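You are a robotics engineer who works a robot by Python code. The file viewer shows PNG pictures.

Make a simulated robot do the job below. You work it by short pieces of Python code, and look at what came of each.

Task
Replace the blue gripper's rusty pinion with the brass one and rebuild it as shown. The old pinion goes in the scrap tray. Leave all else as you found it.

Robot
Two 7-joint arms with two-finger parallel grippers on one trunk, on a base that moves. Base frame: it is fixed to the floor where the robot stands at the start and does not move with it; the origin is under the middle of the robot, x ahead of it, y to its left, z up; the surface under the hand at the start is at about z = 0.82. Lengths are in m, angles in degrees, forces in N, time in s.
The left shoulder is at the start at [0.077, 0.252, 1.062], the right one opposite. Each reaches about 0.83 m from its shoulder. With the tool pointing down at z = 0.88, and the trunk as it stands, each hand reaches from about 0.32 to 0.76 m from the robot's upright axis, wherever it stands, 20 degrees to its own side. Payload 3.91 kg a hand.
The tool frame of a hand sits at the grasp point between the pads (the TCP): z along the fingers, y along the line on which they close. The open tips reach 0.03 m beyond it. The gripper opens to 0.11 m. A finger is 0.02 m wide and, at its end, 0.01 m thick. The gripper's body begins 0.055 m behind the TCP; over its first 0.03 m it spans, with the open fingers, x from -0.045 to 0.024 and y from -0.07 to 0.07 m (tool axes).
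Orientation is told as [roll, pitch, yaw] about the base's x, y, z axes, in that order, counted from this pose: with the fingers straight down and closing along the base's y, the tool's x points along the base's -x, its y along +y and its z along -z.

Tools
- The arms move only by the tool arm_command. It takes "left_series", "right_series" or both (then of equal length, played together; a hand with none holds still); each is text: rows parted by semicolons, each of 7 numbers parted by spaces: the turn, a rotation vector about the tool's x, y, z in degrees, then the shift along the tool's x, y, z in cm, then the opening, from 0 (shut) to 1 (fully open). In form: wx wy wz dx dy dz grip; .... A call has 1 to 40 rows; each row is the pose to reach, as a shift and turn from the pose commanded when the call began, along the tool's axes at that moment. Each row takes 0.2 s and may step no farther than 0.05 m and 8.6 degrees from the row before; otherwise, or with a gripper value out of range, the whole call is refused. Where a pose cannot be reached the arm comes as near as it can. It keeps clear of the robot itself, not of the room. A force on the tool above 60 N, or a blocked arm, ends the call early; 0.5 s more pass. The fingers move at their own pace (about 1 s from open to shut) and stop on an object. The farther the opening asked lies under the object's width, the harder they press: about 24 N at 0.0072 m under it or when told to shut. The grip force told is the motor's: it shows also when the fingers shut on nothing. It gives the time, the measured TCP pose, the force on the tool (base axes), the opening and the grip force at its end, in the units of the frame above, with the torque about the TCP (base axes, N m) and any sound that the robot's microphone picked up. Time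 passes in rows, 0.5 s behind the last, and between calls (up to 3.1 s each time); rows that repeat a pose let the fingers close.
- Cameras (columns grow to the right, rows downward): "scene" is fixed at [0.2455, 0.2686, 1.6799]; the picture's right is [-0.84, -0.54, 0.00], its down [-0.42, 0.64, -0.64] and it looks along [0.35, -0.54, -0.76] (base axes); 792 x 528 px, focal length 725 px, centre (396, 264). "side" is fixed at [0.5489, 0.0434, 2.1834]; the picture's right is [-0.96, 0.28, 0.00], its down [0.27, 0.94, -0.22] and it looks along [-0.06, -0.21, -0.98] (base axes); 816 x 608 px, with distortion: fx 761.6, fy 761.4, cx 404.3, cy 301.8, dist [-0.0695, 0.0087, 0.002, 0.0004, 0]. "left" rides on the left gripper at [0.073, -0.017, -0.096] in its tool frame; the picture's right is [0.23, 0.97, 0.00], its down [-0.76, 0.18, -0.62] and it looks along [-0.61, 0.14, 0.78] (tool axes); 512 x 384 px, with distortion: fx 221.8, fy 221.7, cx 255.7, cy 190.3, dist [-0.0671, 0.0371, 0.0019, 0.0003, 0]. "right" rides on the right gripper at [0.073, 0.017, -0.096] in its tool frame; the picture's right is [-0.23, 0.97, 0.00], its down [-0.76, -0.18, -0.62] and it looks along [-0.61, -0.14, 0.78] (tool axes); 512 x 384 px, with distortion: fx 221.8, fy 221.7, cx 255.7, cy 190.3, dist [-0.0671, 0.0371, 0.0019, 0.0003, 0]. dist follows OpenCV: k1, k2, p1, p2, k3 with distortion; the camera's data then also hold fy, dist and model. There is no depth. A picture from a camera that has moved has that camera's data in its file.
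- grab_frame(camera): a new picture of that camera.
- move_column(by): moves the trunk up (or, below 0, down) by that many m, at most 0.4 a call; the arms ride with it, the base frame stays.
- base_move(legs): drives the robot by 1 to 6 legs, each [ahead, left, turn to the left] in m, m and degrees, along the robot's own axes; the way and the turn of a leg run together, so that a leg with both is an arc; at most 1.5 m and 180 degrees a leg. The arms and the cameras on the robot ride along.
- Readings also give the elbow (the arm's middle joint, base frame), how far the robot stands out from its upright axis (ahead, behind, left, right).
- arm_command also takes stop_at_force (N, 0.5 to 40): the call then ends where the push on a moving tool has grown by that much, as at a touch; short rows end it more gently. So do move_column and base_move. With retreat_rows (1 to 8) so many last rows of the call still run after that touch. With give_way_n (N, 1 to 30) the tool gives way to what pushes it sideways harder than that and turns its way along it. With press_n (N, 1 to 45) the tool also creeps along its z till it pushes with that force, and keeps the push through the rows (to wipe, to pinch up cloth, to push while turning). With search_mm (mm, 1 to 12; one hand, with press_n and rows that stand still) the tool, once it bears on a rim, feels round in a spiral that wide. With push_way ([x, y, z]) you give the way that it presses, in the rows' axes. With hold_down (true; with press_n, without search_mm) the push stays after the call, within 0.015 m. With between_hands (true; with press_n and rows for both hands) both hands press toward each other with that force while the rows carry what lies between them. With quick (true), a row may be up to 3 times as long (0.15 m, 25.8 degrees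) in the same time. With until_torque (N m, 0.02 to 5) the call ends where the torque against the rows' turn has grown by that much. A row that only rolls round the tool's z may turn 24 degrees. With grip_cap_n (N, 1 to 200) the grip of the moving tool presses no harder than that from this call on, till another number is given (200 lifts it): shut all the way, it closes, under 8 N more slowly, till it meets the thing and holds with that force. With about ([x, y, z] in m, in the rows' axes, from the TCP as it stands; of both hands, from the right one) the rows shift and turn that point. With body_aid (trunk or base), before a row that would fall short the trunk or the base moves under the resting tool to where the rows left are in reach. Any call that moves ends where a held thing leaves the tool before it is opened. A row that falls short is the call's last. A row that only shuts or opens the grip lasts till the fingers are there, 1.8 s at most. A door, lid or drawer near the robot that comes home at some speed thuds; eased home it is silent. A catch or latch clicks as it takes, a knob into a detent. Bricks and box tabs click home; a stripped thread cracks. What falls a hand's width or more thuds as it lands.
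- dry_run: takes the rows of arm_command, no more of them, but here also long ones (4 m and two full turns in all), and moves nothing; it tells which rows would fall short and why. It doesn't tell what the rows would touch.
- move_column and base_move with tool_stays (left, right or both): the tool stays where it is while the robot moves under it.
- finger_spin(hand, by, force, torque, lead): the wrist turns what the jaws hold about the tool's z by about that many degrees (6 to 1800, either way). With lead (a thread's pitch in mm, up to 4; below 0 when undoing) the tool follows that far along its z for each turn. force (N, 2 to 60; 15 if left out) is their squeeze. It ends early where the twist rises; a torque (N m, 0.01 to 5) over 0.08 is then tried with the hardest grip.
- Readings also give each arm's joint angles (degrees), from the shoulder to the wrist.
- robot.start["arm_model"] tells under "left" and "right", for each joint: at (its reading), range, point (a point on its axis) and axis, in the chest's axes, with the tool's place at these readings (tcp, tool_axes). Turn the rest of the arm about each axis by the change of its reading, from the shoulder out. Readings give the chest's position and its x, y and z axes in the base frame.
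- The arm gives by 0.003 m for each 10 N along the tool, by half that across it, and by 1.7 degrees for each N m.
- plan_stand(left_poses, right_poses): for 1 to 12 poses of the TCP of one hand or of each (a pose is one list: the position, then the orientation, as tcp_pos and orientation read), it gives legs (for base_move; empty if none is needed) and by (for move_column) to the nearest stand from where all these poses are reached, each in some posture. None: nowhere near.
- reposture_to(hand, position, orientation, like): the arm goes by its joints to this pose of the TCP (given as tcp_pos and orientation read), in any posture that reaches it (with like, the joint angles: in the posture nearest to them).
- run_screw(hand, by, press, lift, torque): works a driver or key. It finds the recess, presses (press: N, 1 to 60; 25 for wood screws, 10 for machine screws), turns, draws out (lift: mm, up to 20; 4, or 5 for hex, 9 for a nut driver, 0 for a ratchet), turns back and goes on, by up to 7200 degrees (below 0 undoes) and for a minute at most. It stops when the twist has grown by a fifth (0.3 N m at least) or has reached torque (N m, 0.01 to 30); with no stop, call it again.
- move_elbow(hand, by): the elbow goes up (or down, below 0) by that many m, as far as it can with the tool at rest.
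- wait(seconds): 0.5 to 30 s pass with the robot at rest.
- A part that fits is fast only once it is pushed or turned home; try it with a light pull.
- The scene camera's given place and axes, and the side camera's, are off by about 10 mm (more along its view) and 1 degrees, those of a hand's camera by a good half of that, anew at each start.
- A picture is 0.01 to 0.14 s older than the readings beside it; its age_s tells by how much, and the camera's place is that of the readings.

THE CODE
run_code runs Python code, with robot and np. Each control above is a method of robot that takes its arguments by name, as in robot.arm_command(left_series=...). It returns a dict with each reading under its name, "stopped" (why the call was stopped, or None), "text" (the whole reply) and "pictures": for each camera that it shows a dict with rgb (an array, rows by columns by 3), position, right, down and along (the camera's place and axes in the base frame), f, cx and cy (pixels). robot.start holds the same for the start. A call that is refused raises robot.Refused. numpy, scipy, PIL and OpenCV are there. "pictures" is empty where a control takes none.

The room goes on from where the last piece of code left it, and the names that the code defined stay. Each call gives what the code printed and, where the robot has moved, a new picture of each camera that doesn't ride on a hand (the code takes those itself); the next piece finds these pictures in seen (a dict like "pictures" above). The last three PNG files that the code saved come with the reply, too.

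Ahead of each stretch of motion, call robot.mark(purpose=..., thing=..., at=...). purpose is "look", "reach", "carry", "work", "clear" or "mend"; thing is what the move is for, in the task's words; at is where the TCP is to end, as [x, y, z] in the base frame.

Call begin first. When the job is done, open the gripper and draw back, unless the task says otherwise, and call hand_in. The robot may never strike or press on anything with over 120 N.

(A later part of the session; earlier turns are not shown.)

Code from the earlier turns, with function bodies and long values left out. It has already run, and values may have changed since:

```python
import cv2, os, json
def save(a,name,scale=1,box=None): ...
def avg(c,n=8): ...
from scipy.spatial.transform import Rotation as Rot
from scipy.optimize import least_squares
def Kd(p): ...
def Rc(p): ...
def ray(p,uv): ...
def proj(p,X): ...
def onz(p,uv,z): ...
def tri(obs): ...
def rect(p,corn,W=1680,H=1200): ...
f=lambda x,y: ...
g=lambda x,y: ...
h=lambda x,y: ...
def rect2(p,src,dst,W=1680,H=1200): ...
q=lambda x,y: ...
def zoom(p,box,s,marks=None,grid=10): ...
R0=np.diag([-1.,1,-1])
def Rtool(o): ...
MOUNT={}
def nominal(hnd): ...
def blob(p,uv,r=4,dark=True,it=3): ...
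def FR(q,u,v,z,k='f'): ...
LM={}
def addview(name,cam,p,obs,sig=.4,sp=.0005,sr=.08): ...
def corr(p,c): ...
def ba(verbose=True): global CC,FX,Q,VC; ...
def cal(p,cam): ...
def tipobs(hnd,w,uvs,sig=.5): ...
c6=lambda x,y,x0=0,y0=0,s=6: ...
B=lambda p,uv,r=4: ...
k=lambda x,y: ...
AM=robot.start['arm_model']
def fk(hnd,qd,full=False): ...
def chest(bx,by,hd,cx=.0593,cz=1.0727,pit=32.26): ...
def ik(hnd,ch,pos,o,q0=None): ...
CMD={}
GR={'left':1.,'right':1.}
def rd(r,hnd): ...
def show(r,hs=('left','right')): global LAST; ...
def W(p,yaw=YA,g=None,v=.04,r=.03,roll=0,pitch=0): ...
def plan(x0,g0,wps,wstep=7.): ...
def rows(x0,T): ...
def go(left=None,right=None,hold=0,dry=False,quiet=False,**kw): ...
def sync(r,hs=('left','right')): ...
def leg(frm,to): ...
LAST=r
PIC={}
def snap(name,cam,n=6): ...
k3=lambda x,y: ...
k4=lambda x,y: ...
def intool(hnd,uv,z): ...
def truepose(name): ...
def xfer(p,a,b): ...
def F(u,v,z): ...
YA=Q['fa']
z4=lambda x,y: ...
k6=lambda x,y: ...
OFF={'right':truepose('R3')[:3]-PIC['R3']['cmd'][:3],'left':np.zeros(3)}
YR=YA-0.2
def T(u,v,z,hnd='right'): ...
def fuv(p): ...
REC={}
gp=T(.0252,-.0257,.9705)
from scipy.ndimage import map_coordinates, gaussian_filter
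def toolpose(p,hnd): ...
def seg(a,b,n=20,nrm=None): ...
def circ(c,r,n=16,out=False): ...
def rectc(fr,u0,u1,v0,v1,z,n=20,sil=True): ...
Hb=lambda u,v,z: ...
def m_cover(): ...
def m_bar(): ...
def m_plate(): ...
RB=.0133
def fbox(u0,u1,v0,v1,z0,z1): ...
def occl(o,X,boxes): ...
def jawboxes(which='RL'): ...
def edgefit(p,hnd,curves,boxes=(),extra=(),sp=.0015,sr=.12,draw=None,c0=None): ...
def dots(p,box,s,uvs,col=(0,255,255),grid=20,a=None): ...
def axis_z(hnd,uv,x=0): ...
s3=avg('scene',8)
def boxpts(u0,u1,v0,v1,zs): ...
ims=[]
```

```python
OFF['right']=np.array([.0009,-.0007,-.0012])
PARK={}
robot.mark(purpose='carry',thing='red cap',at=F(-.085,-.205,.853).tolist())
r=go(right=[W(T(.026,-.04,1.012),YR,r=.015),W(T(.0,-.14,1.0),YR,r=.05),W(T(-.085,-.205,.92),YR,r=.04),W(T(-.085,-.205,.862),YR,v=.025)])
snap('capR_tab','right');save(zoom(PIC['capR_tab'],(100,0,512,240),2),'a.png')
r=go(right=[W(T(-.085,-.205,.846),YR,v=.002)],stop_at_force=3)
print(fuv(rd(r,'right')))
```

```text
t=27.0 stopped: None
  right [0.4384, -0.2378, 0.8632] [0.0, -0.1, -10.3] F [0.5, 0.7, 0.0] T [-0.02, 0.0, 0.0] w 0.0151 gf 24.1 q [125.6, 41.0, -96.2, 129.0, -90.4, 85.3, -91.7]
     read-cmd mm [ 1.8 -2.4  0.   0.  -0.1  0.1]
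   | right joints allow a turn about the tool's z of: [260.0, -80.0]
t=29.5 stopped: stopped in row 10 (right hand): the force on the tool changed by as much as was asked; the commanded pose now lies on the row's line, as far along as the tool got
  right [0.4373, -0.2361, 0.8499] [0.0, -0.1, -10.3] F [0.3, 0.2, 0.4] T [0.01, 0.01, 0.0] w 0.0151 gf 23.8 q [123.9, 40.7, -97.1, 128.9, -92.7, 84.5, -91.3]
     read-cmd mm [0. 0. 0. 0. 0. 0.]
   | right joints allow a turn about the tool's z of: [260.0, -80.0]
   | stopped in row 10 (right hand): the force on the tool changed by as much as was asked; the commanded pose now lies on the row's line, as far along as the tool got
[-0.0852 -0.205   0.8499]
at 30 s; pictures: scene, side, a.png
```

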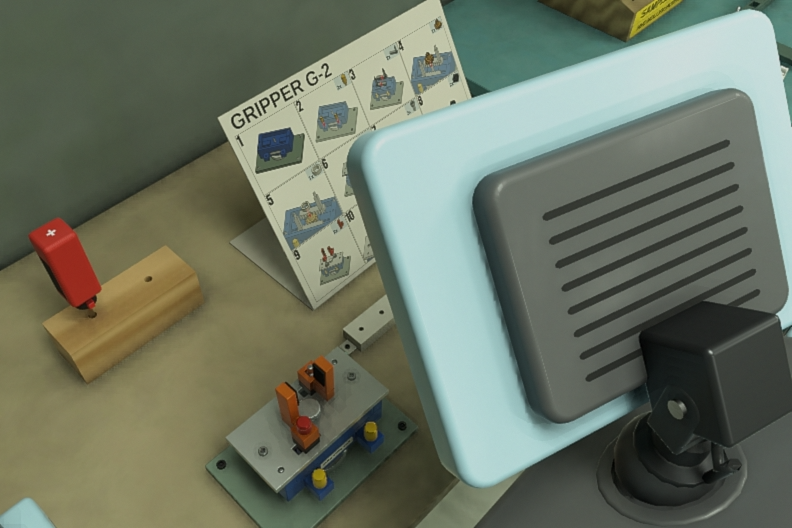

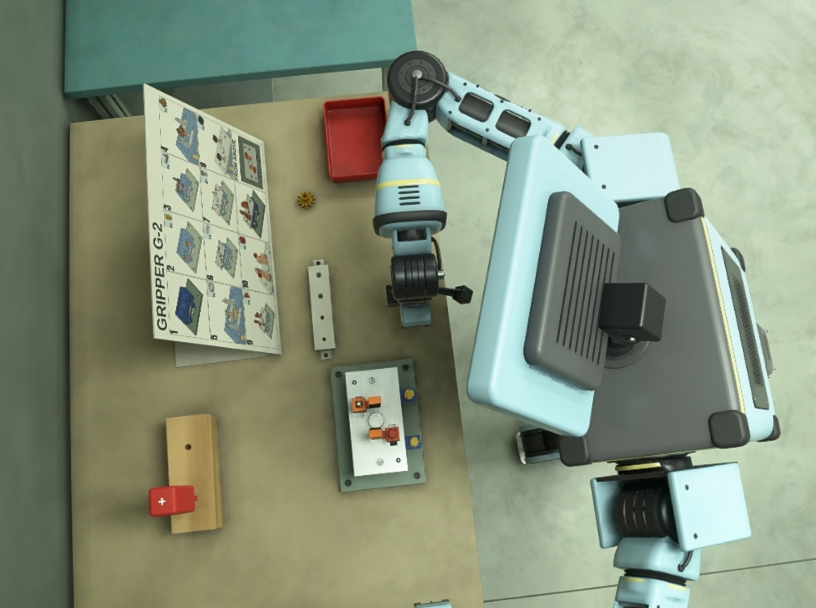

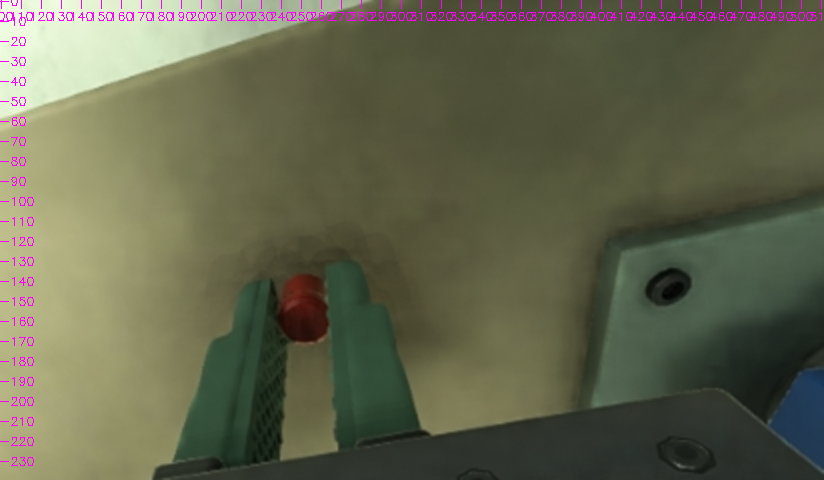

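```python
def go(left=None,right=None,hold=0,dry=False,quiet=False,**kw):
    Tj={h_:plan(CMD[h_],GR[h_],w) for h_,w in(('left',left),('right',right)) if w}
    N=max(len(t) for t in Tj.values())+hold
    Tj={h_:np.vstack([t]+[t[-1:]]*(N-len(t))) for h_,t in Tj.items()}
    args={h_+'_series':rows(CMD[h_],t) for h_,t in Tj.items()}
    if dry:
        s=robot.dry_run(**args)['text'];print(N,'rows:',s);return s
    r=robot.arm_command(**args,**kw)
    for h_,t in Tj.items():
        GR[h_]=t[-1,6];m=rd(r,h_)
        if any(k_ in kw for k_ in('press_n','give_way_n','search_mm')): CMD[h_]=m
        elif r['stopped']:
            pts=np.vstack([CMD[h_],t[:,:6]]);D=np.vstack([np.linspace(a,b,60) for a,b in zip(pts[:-1],pts[1:])])
            CMD[h_]=D[np.argmin(np.linalg.norm((D-m)*[1,1,1,.002,.002,.002],axis=1))].copy()
        else: CMD[h_]=t[-1,:6].copy()
    global LAST;LAST=r
    if not quiet: show(r,list(Tj))
    return r
def show(r,hs=('left','right')):
    global LAST
    LAST=r
    for hnd in hs:
        m=rd(r,hnd);q=np.array(r[hnd+'_joint angles']);rg=np.array(AM[hnd]['range'])
        print('t=%.1f'%r['time_s'],hnd,'uvz',fuv(m),m[3:],'F',r.get(hnd+'_mean force',r[hnd+'_wrist_force']),'T',r[hnd+'_ft_torque'],'w',r[hnd+'_grip_width'],'gf',r[hnd+'_finger_force'],'rd-cmd',np.round((m-CMD[hnd])[:3]*1e3,1),'margin %.0f'%np.minimum(q-rg[:,0],rg[:,1]-q).min())
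    known=set(robot.start.keys())
    for l in r['text'].split('\n'):
        if l.split(':')[0] not in known and 'joints allow' not in l and 'mean force' not in l: print('   |',l[:260])
def look(name,curves,boxes=(),extra=(),hnd='right',upd=True):
    p=snap(name,hnd);pose=edgefit(p,hnd,curves,boxes,extra)
    if upd: OFF[hnd]=pose[:3]-p['cmd'][:3]
    return p
def here(dz=0,hnd='right'): return CMD[hnd][:3]+[0,0,dz]
CMD['right']=np.r_[T(-.085,-.205,0)[:2],.8503,0,0,YR]
PARK['capR']=CMD['right'].copy()
robot.mark(purpose='clear',thing='red cap',at=F(-.085,-.205,.90).tolist())
r=go(right=[W(here(),YR,.27)],hold=1)
snap('capR_left','right')
robot.mark(purpose='reach',thing='red cap',at=F(-.025,.026,.974).tolist())
r=go(right=[W(here(.10),YR,r=.05),W(T(-.06,-.12,1.03),YR,r=.06),W(T(-.026,.0265,1.04),YR,r=.03),W(T(-.026,.0265,.995),YR,v=.025)])
p=look('capL_pre',m_cover()+m_bar(),jawboxes())
a=dots(p,(130,30,390,230),4,p['marks']);dots(p,(130,30,390,230),4,proj(p['cal'],circ(F(-.025,.0265,.9535),.0065,24)['X']),(255,255,0),a=a)
save(np.concatenate([a,zoom(PIC['capR_left'],(190,30,320,230),4,grid=20)],1),'a.png')
```

```text
t=30.5 right uvz [-0.0853 -0.205   0.8499] [  0.   -0.1 -10.3] F [0.17, -0.06, -0.11] T [0.0, 0.0, 0.03] w 0.0302 gf 0.1 rd-cmd [ 0.6 -0.7 -0.4] margin 15
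t=33.3 right uvz [-0.0269  0.027   0.9963] [  0.   -0.1 -10.3] F [0.2, -0.4, 0.6] T [-0.01, 0.0, -0.02] w 0.0302 gf 0.0 rd-cmd [ 0.1 -0.   0.1] margin 21
fit n=116 med 0.09 px sd [0.4 0.5 0.4]  uvz [-0.026   0.028   0.9945] ang [ -0.14  -0.09 -10.36]  true-cmd [ 1.2  0.8 -1.7]  rd-cmd [ 0.1 -0.   0.1]
at 33 s; pictures: scene, side, a.png
```

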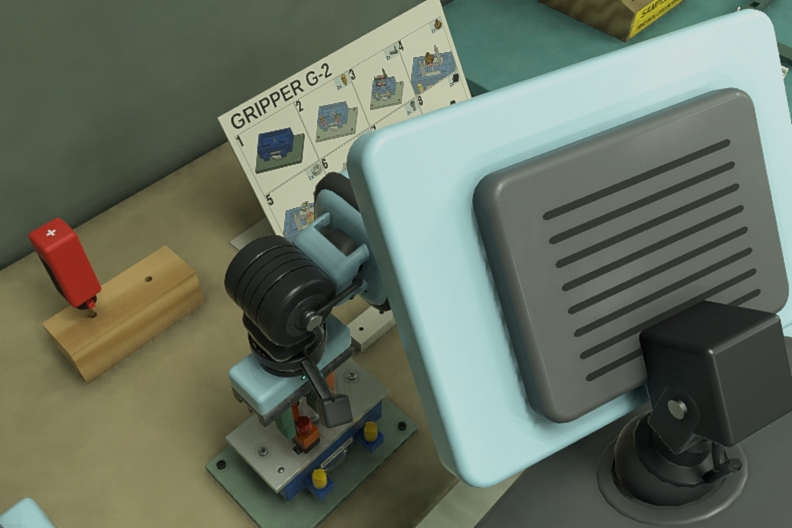

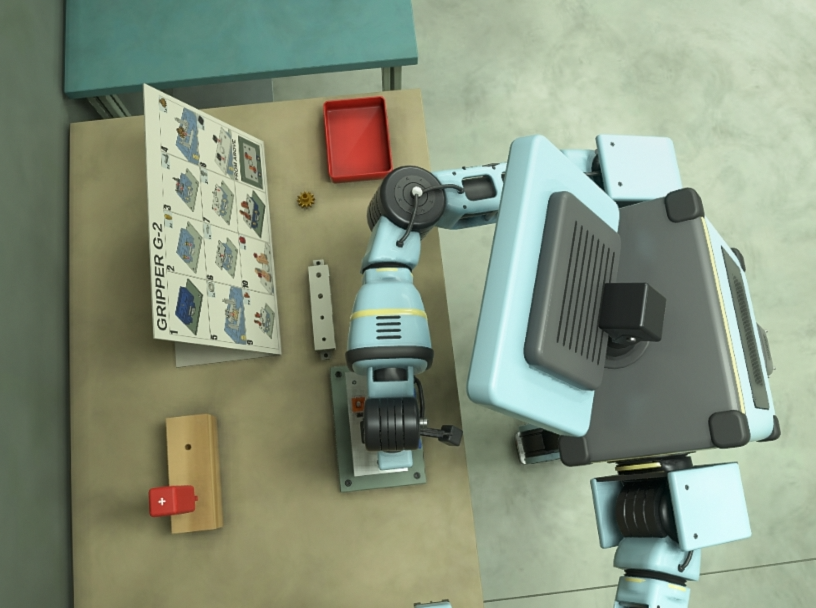

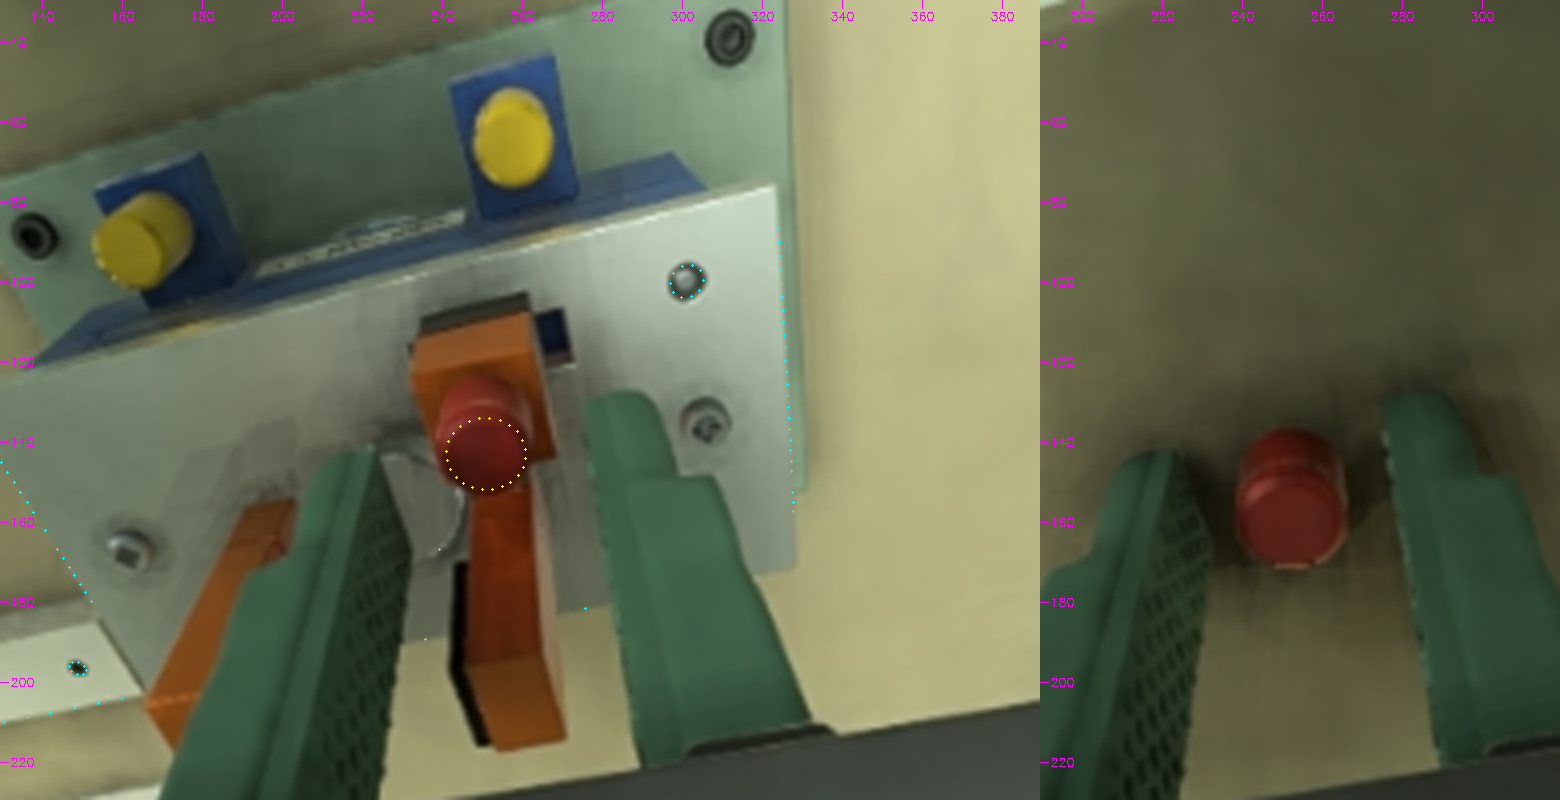

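```python
def setdown(name,u,v,ztcp,via,g_open,thing,yaw=None,f=3):
    yaw=YR if yaw is None else yaw
    robot.mark(purpose='carry',thing=thing,at=F(u,v,ztcp).tolist())
    r=go(right=via+[W(T(u,v,ztcp+.06),yaw,r=.04),W(T(u,v,ztcp+.006),yaw,v=.025)],quiet=True)
    if r['stopped']: show(r,['right']);raise SystemExit('stopped')
    r=go(right=[W(T(u,v,ztcp-.006),yaw,v=.002)],stop_at_force=f)
    if not r['stopped'] or 'force' not in r['stopped']: raise SystemExit('no touch')
    PARK[name]=CMD['right'].copy();snap(name+'_down','right')
    robot.mark(purpose='clear',thing=thing,at=F(u,v,ztcp+.05).tolist())
    r=go(right=[W(here(),yaw,g_open)],hold=1,quiet=True)
    snap(name+'_left','right')
gp=T(-.0252,.0266,.9735)
r=go(right=[W(gp,YR,v=.012),W(gp,YR,0)],hold=2)
REC['capL']=CMD['right'].copy();look('capL_grip',m_cover()+m_bar(),jawboxes(),upd=False)
if abs(r['right_grip_width']-.015)<.002:
    robot.mark(purpose='work',thing='red cap',at=F(-.025,.026,.995).tolist())
    r=go(right=[W(here(.022),YR,v=.004)],stop_at_force=30)
    snap('capL_up','right')
    if not r['stopped'] and r['right_grip_width']>.013:
        setdown('capL',-.085,-.255,.8525,[W(T(-.035,.02,1.012),YR,r=.012),W(T(-.06,-.12,1.0),YR,r=.06)],.27,'red cap')
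save(np.concatenate([zoom(PIC[n],(190,70,320,230),4,grid=20) for n in('capL_grip','capL_up','capL_left')],1),'a.png')
```

```text
t=34.7 right uvz [-0.027   0.0251  0.9783] [  0.2  -0.1 -10.4] F [-0.55, 1.57, 9.19] T [0.02, 0.0, 0.01] w 0.0151 gf 24.0 rd-cmd [-0.8 -0.4  3.1] margin 22
fit n=128 med 0.10 px sd [0.3 0.5 0.3]  uvz [-0.0254  0.0258  0.9768] ang [  0.07  -0.03 -10.33]  true-cmd [ 0.8 -0.   1.6]  rd-cmd [-0.8 -0.4  3.1]
t=36.5 right uvz [-0.0253  0.0247  0.9974] [  0.    0.1 -10.3] F [0.1, 0.8, -0.6] T [0.04, -0.01, 0.01] w 0.0151 gf 24.4 rd-cmd [ 0.8 -1.1  0.2] margin 21
   | heard: pop
t=40.8 right uvz [-0.0828 -0.2569  0.8554] [  0.1   0.  -10.4] F [0.0, -0.3, -0.1] T [-0.02, -0.04, -0.02] w 0.0151 gf 24.2 rd-cmd [ 3.  -1.5  0. ] margin 12
   | stopped in row 5 (right hand): the force on the tool changed by as much as was asked; the commanded pose now lies on the row's line, as far along as the tool got
at 42 s; pictures: scene, side, a.png
```

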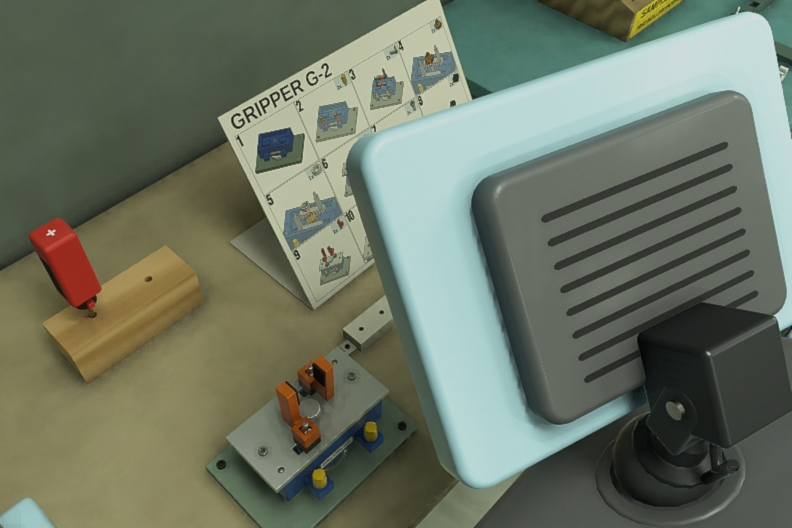

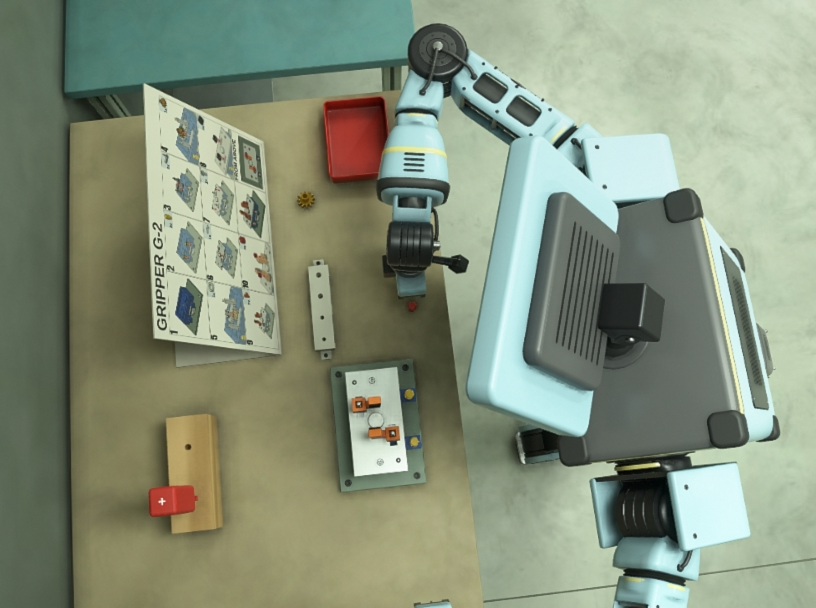

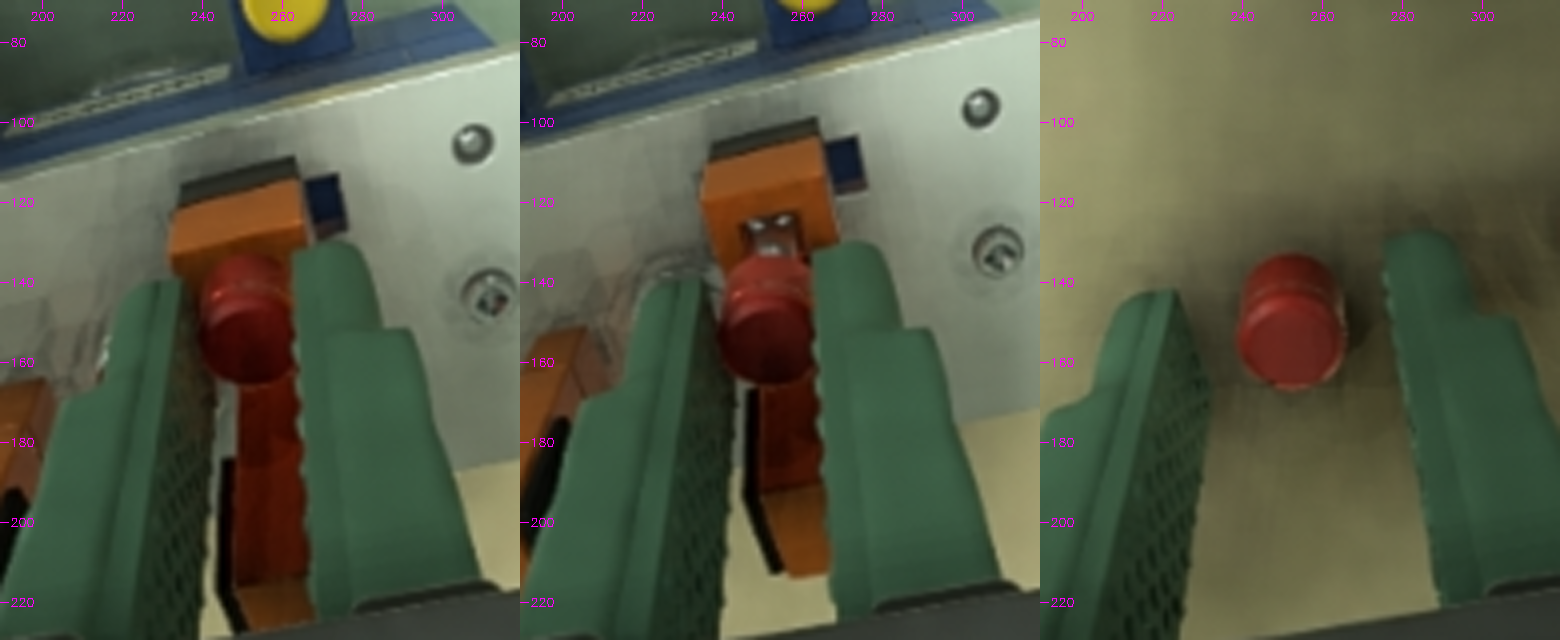

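```python
def grab(name,tgt,curves,boxes=(),yaw=None,g=0,hold=2,**kw):
    yaw=YR if yaw is None else yaw
    r=go(right=[W(tgt,yaw,v=.012)],quiet=True,stop_at_force=8)
    if r['stopped']: show(r,['right']);raise SystemExit('touch on the way down')
    r=go(right=[W(tgt,yaw,g)],hold=hold,**kw)
    REC[name]=CMD['right'].copy()
    if curves: look(name+'_grip',curves,boxes,upd=False)
    else: snap(name+'_grip','right')
    return r
OFF['right']=np.array([.001,-.0006,-.0014])
robot.mark(purpose='reach',thing='orange jaw',at=F(.025,-.0267,.955).tolist())
r=go(right=[W(here(.09),YR,r=.05),W(T(.0,-.15,1.02),YR,.32,r=.06),W(T(.0255,-.04,1.03),YR,r=.02),W(T(.0255,-.0267,1.01),YR,r=.01),W(T(.0255,-.0267,.985),YR,v=.02)])
p=look('jawR_pre',m_cover()+m_bar(),jawboxes())
r=grab('jawR',T(.025,-.0266,.955),m_cover()+m_bar(),jawboxes())
if abs(r['right_grip_width']-.0215)<.002:
    robot.mark(purpose='work',thing='orange jaw',at=F(.025,-.0267,1.0).tolist())
    r=go(right=[W(here(.045),YR,v=.005)],stop_at_force=20)
    look('jawR_up',m_cover()+m_bar(),jawboxes('L'),[((-.015,-.014,-.035),(.04,.014,.042))],upd=False)
save(np.concatenate([zoom(PIC[n],(180,50,340,230),3,grid=20) for n in('jawR_pre','jawR_grip','jawR_up')],1),'a.png')
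save(zoom(avg('scene',4),(250,300,400,480),4,grid=0),'c.png')
```

```text
t=44.5 right uvz [ 0.0254 -0.0267  0.9861] [  0.1  -0.1 -10.4] F [-0.2, 0.6, 0.3] T [-0.02, -0.02, -0.01] w 0.0342 gf 0.0 rd-cmd [ 0.9 -0.5 -0.3] margin 21
fit n=143 med 0.11 px sd [0.3 0.3 0.2]  uvz [ 0.0263 -0.0262  0.9846] ang [ -0.08  -0.12 -10.27]  true-cmd [ 1.9 -0.3 -1.8]  rd-cmd [ 0.9 -0.5 -0.3]
t=47.3 right uvz [ 0.0237 -0.0274  0.9562] [  0.2  -0.1 -10.4] F [-0.13, -0.15, 0.12] T [-0.02, -0.02, -0.02] w 0.0215 gf 23.8 rd-cmd [ 0.4 -0.8 -0.6] margin 24
fit n=132 med 0.11 px sd [0.2 0.3 0.1]  uvz [ 0.0245 -0.0273  0.9549] ang [ -0.09  -0.06 -10.23]  true-cmd [ 1.3 -0.8 -2. ]  rd-cmd [ 0.4 -0.8 -0.6]
t=49.9 right uvz [ 0.0236 -0.0283  1.0021] [  0.2  -0.1 -10.4] F [0.4, 0.3, -0.2] T [0.02, -0.01, -0.02] w 0.0215 gf 23.6 rd-cmd [ 0.2 -1.7  0.3] margin 20
fit n=139 med 0.10 px sd [0.3 0.3 0.2]  uvz [ 0.0245 -0.028   1.0009] ang [  0.01  -0.17 -10.27]  true-cmd [ 1.1 -1.5 -1. ]  rd-cmd [ 0.2 -1.7  0.3]
at 50 s; pictures: scene, side, a.png, c.png
```

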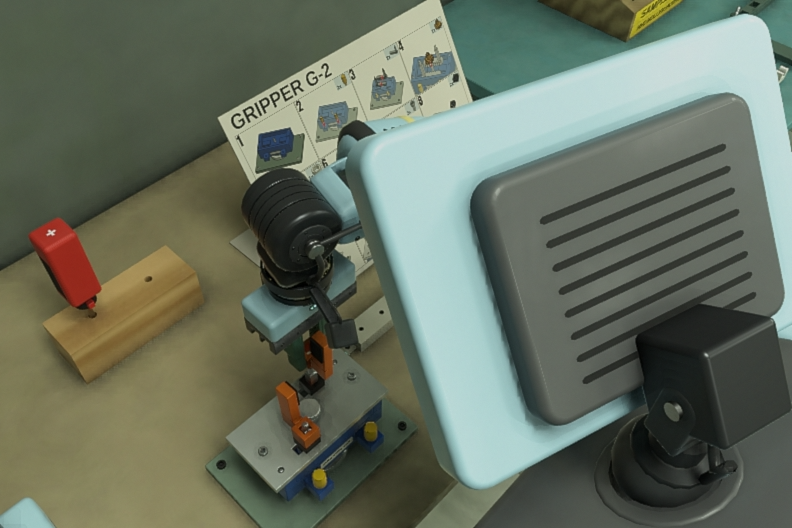

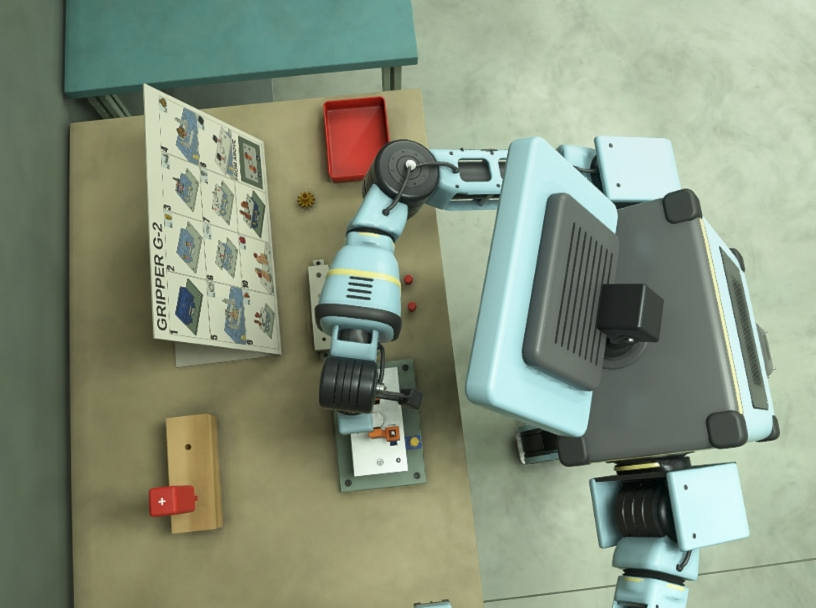

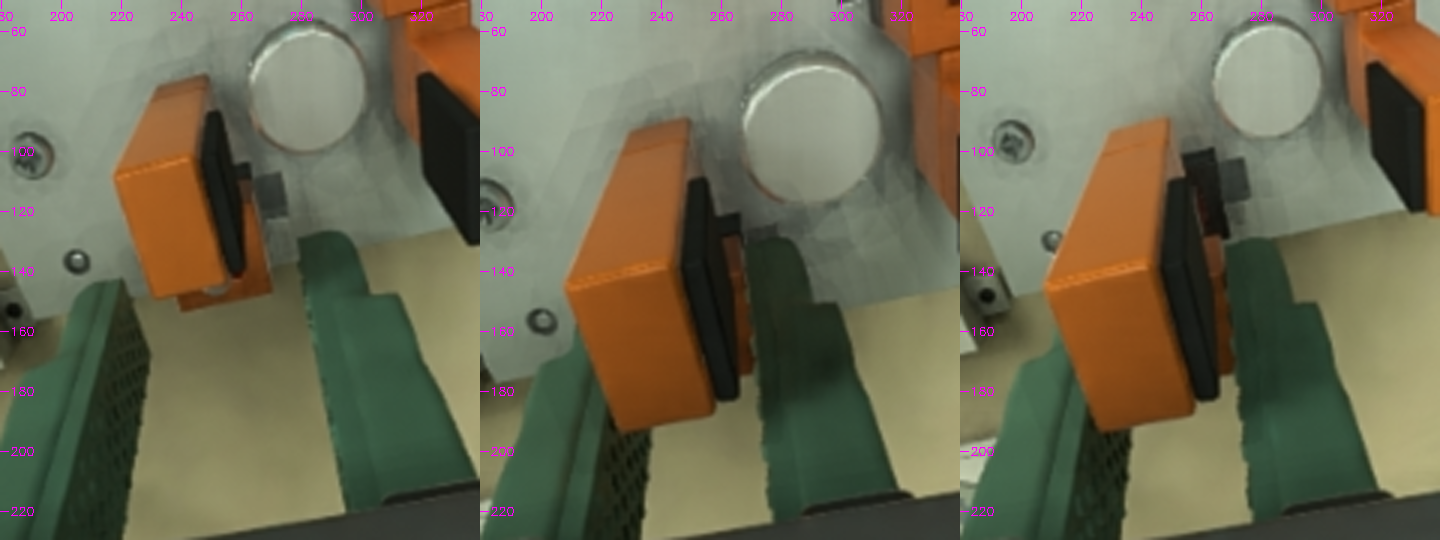

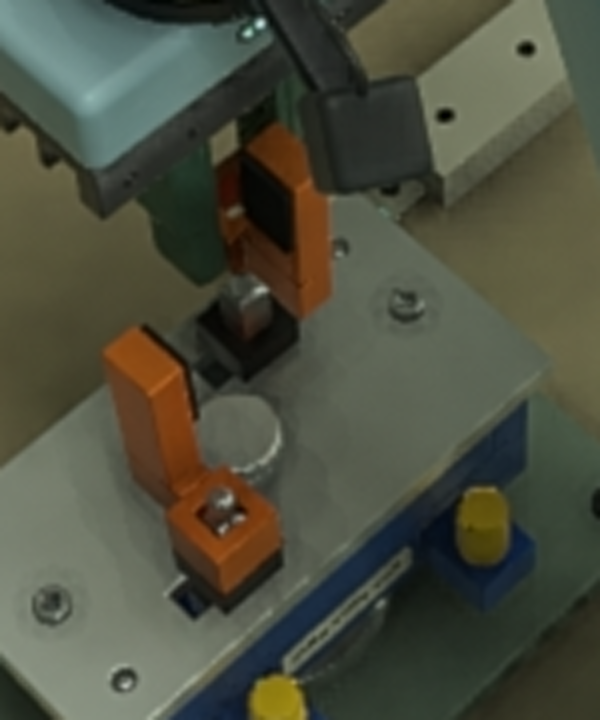

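```python
OFF['right']=np.array([.0015,-.0008,-.0012])
setdown('jawR',.015,-.33,.8555,[W(T(.025,-.04,1.01),YR,r=.01),W(T(.02,-.2,.99),YR,r=.06)],.32,'orange jaw')
robot.mark(purpose='reach',thing='orange jaw',at=F(-.025,.027,.955).tolist())
r=go(right=[W(here(.095),YR,r=.025),W(T(-.02,-.15,1.03),YR,r=.06),W(T(-.026,.027,1.04),YR,r=.03),W(T(-.026,.027,.99),YR,v=.025)])
p=look('jawL_pre',m_cover()+m_bar(),jawboxes('L'))
a=dots(p,(180,50,340,230),4,proj(p['cal'],np.vstack([c['X'] for c in rectc(F,-.036,-.014,.0273-.011,.0273+.011,.938,8)])))
save(np.concatenate([a]+[zoom(PIC[n],(180,50,340,230),4,grid=20) for n in('jawR_down','jawR_left')],1),'a.png')
```

```text
t=54.9 right uvz [ 0.0145 -0.3315  0.8527] [  0.2   0.  -10.4] F [0.5, -0.2, -0.6] T [-0.01, 0.02, -0.01] w 0.0215 gf 23.5 rd-cmd [ 0.8 -2.2  0. ] margin 30
   | stopped in row 8 (right hand): the force on the tool changed by as much as was asked; the commanded pose now lies on the row's line, as far along as the tool got
t=59.1 right uvz [-0.0268  0.0248  0.9917] [  0.1   0.  -10.4] F [0.6, 0.8, -1.0] T [-0.01, -0.01, 0.0] w 0.0358 gf 0.1 rd-cmd [ 0.3 -2.8  0.5] margin 22
fit n=119 med 0.10 px sd [0.4 0.5 0.4]  uvz [-0.0268  0.0265  0.9897] ang [ -0.11  -0.14 -10.25]  true-cmd [ 0.7 -1.2 -1.5]  rd-cmd [ 0.3 -2.8  0.5]
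at 59 s; pictures: scene, side, a.png
```

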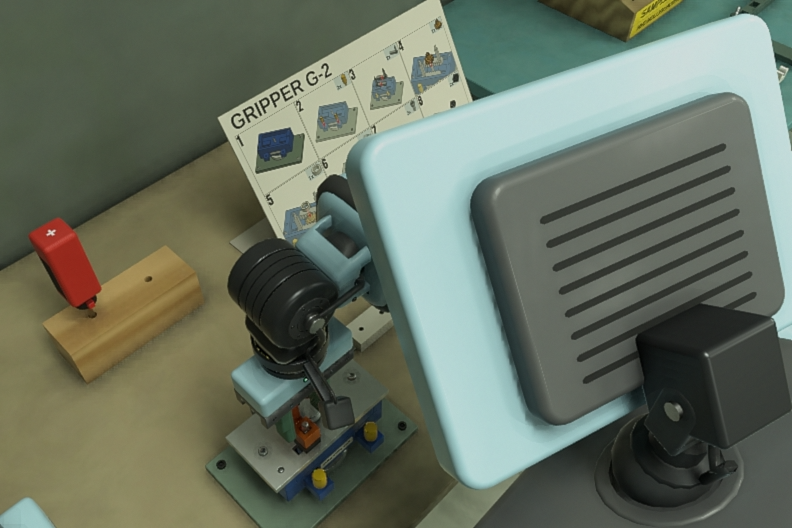

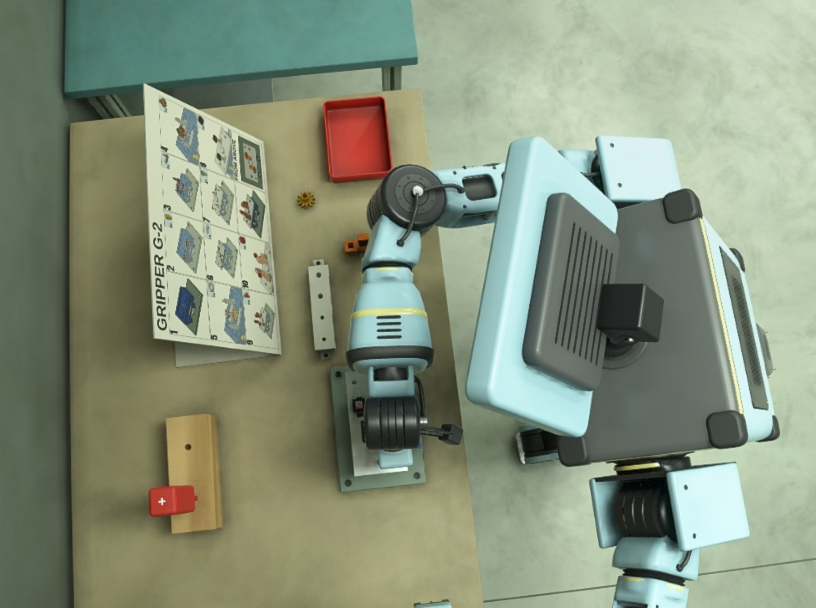

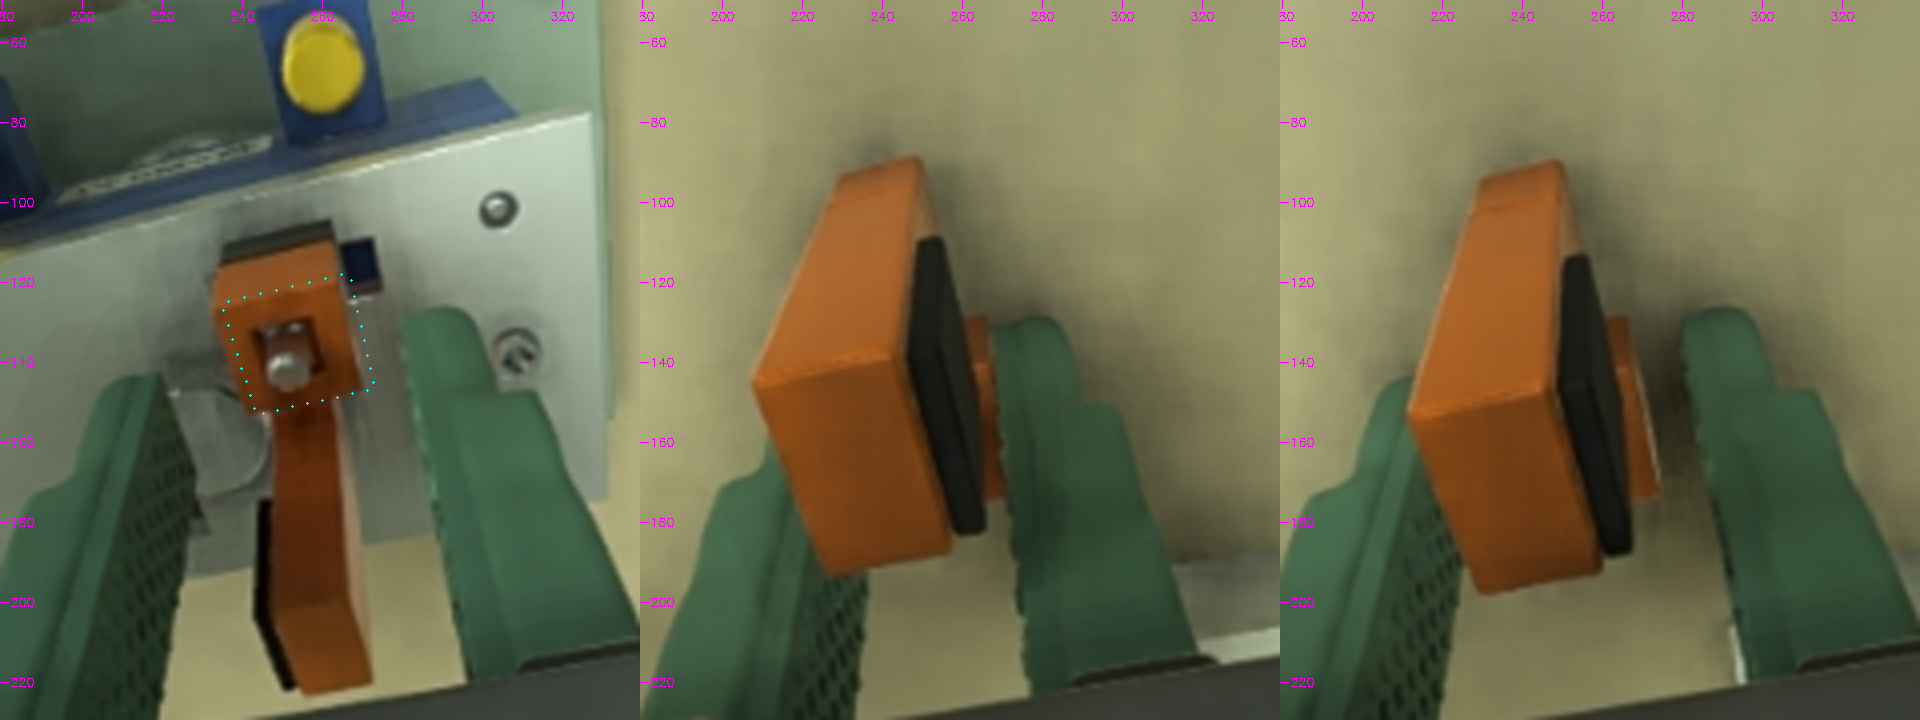

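```python
r=grab('jawL',T(-.0248,.026,.955),m_cover()+m_bar(),jawboxes('L'))
assert abs(r['right_grip_width']-.0215)<.002
robot.mark(purpose='work',thing='orange jaw',at=F(-.025,.026,1.0).tolist())
r=go(right=[W(here(.045),YR,v=.006)],stop_at_force=20)
assert not r['stopped']
snap('jawL_up','right')
OFF['right']=np.array([.0012,-.001,-.0012])
setdown('jawL',-.06,-.385,.8525,[W(T(-.03,.015,1.012),YR,r=.01),W(T(-.06,-.15,1.005),YR,r=.06),W(T(-.065,-.385,.975),YR,r=.04)],.32,'orange jaw')
robot.mark(purpose='reach',thing='black spacer',at=F(.027,-.026,.942).tolist())
r=go(right=[W(here(.115),YR,r=.025),W(T(-.0,-.15,1.01),YR,r=.06),W(T(.028,-.0265,1.015),YR,r=.03),W(T(.028,-.0265,.975),YR,v=.025)])
def postboxes(v=.026): return [fbox(s*.025-.012,s*.025+.012,-s*v-.012,-s*v+.012,.909,.953) for s in(1,-1)]
p=look('spR_pre',m_cover()+m_bar(),postboxes())
a=dots(p,(180,20,360,200),5,proj(p['cal'],np.vstack([c['X'] for s in (1,-1) for c in rectc(F,s*.025-.011,s*.025+.011,-s*.026-.011,-s*.026+.011,.916,8)])))
save(a,'a.png')
save(zoom(avg('scene',4),(250,340,400,480),5,grid=0),'c.png')
```

```text
t=62.2 right uvz [-0.0241  0.0265  0.9571] [  0.2   0.  -10.4] F [0.02, -0.34, 0.11] T [0.0, -0.02, 0.0] w 0.0212 gf 23.5 rd-cmd [ 1.4 -0.8  0.6] margin 22
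fit n=130 med 0.10 px sd [0.3 0.4 0.3]  uvz [-0.0232  0.0266  0.9551] ang [ -0.12  -0.04 -10.3 ]  true-cmd [ 2.3 -0.8 -1.4]  rd-cmd [ 1.4 -0.8  0.6]
t=64.6 right uvz [-0.0241  0.0268  1.0017] [  0.1   0.1 -10.4] F [-0.2, -0.6, -0.3] T [0.02, -0.04, -0.01] w 0.0212 gf 22.9 rd-cmd [ 1.5 -0.5  0.2] margin 21
t=70.1 right uvz [-0.0593 -0.3851  0.8535] [  0.1   0.  -10.4] F [0.6, 1.0, 0.9] T [-0.02, -0.06, 0.0] w 0.0212 gf 23.9 rd-cmd [ 1.9 -1.2 -0. ] margin 17
   | stopped in row 7 (right hand): the force on the tool changed by as much as was asked; the commanded pose now lies on the row's line, as far along as the tool got
t=74.5 right uvz [ 0.0277 -0.0258  0.9743] [  0.1  -0.1 -10.4] F [-0.4, -0.1, -1.3] T [0.02, 0.01, 0.0] w 0.0352 gf 0.0 rd-cmd [ 1.  -0.3 -1.9] margin 21
fit n=151 med 0.14 px sd [0.3 0.3 0.1]  uvz [ 0.0281 -0.0264  0.9734] ang [ -0.11  -0.08 -10.31]  true-cmd [ 1.3 -0.9 -2.8]  rd-cmd [ 1.  -0.3 -1.9]
at 75 s; pictures: scene, side, a.png, c.png
```

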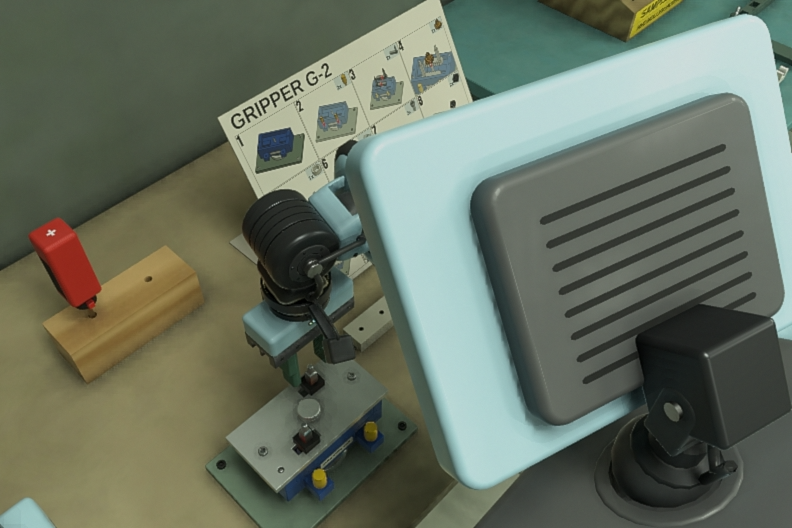

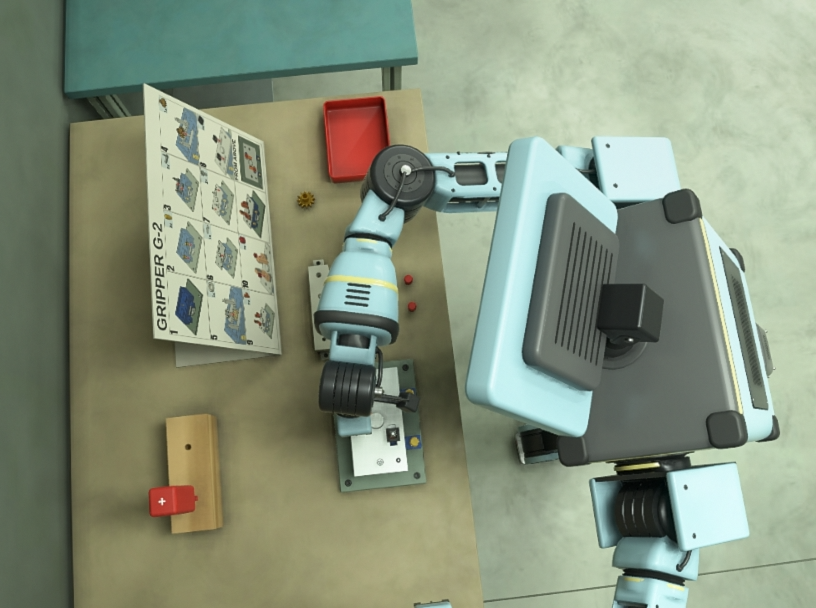

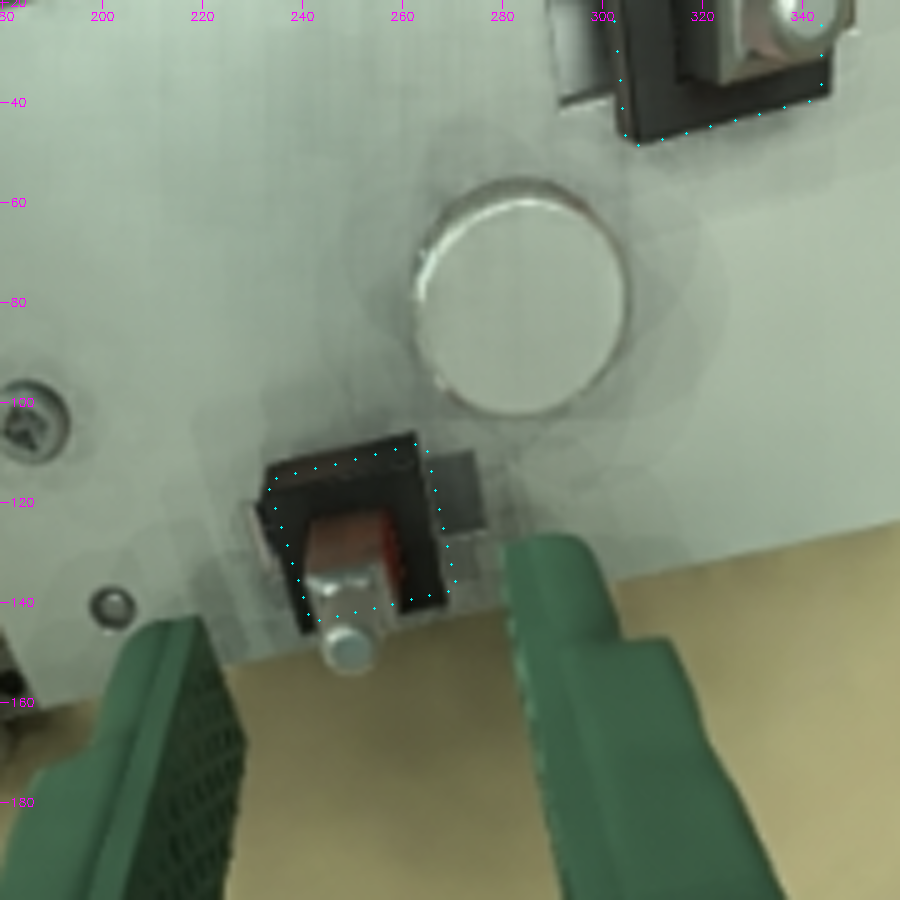

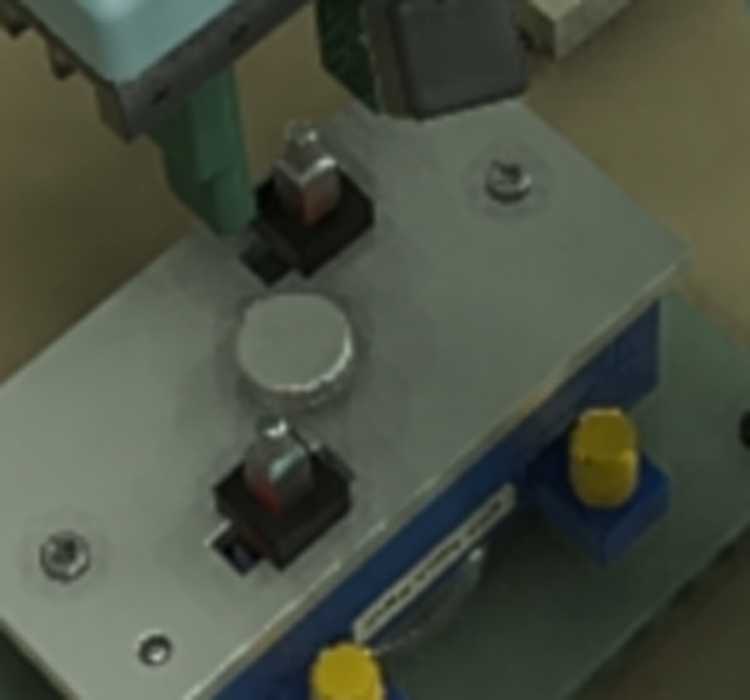

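```python
pc=PIC['spR_pre']['cal'];z5=lambda x,y:c6(x,y,180,20,5)
def onu(pc,uv,u):
    o=fuv(pc['position']);d=fuv(pc['position']+ray(pc,uv))-o;return o+d*(u-o[0])/d[0]
b=fuv(onz(pc,z5(415,432),.908));b2=fuv(onz(pc,z5(266,466),.908));print(b,b2,onu(pc,z5(420,462),b[0]),onu(pc,z5(258,502),b[0]),onu(pc,z5(449,604),b[0]+.022),onu(pc,z5(300,633),b[0]+.022),'stud',onu(pc,z5(349,648),.025),'post',onu(pc,z5(345,583),.020),onu(pc,z5(307,527),.020),onu(pc,z5(382,512),.020))
r=grab('spR',T(.0268,-.0268,.9425),m_cover()+m_bar(),postboxes())
assert abs(r['right_grip_width']-.0215)<.002
robot.mark(purpose='work',thing='black spacer',at=F(.027,-.027,.995).tolist())
r=go(right=[W(here(.052),YR,v=.006)],stop_at_force=20)
assert not r['stopped']
look('spR_up',m_cover()+m_bar(),postboxes(),[((-.015,-.014,.02),(.015,.014,.038))],upd=False)
save(np.concatenate([zoom(PIC[n],(200,80,320,200),5,grid=20) for n in('spR_grip','spR_up')],1),'a.png')
```

```text
[ 0.015  -0.0163  0.908 ] [ 0.0146 -0.0379  0.908 ] [ 0.015  -0.016   0.9204] [ 0.015  -0.0381  0.9208] [ 0.037  -0.0165  0.9181] [ 0.037  -0.0388  0.9169] stud [ 0.025  -0.0276  0.948 ] post [ 0.02   -0.027   0.9411] [ 0.02   -0.0327  0.9206] [ 0.02   -0.0223  0.9215]
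t=77.3 right uvz [ 0.0277 -0.0273  0.944 ] [  0.1   0.  -10.4] F [0.1, 0.02, 0.23] T [0.02, -0.02, -0.02] w 0.0209 gf 23.5 rd-cmd [ 2.1 -1.5 -1.3] margin 24
fit n=147 med 0.12 px sd [0.2 0.2 0.1]  uvz [ 0.0274 -0.0265  0.9425] ang [ -0.12  -0.09 -10.33]  true-cmd [ 1.9 -0.7 -2.8]  rd-cmd [ 2.1 -1.5 -1.3]
t=80.0 right uvz [ 0.0274 -0.0263  0.9966] [  0.1   0.  -10.4] F [-0.1, 0.0, -0.3] T [0.01, -0.03, -0.01] w 0.0209 gf 23.3 rd-cmd [ 2.  -0.5 -0.7] margin 19
fit n=159 med 0.10 px sd [0.3 0.3 0.2]  uvz [ 0.0273 -0.0261  0.9958] ang [ -0.11  -0.08 -10.27]  true-cmd [ 2.  -0.3 -1.5]  rd-cmd [ 2.  -0.5 -0.7]
at 80 s; pictures: scene, side, a.png
```

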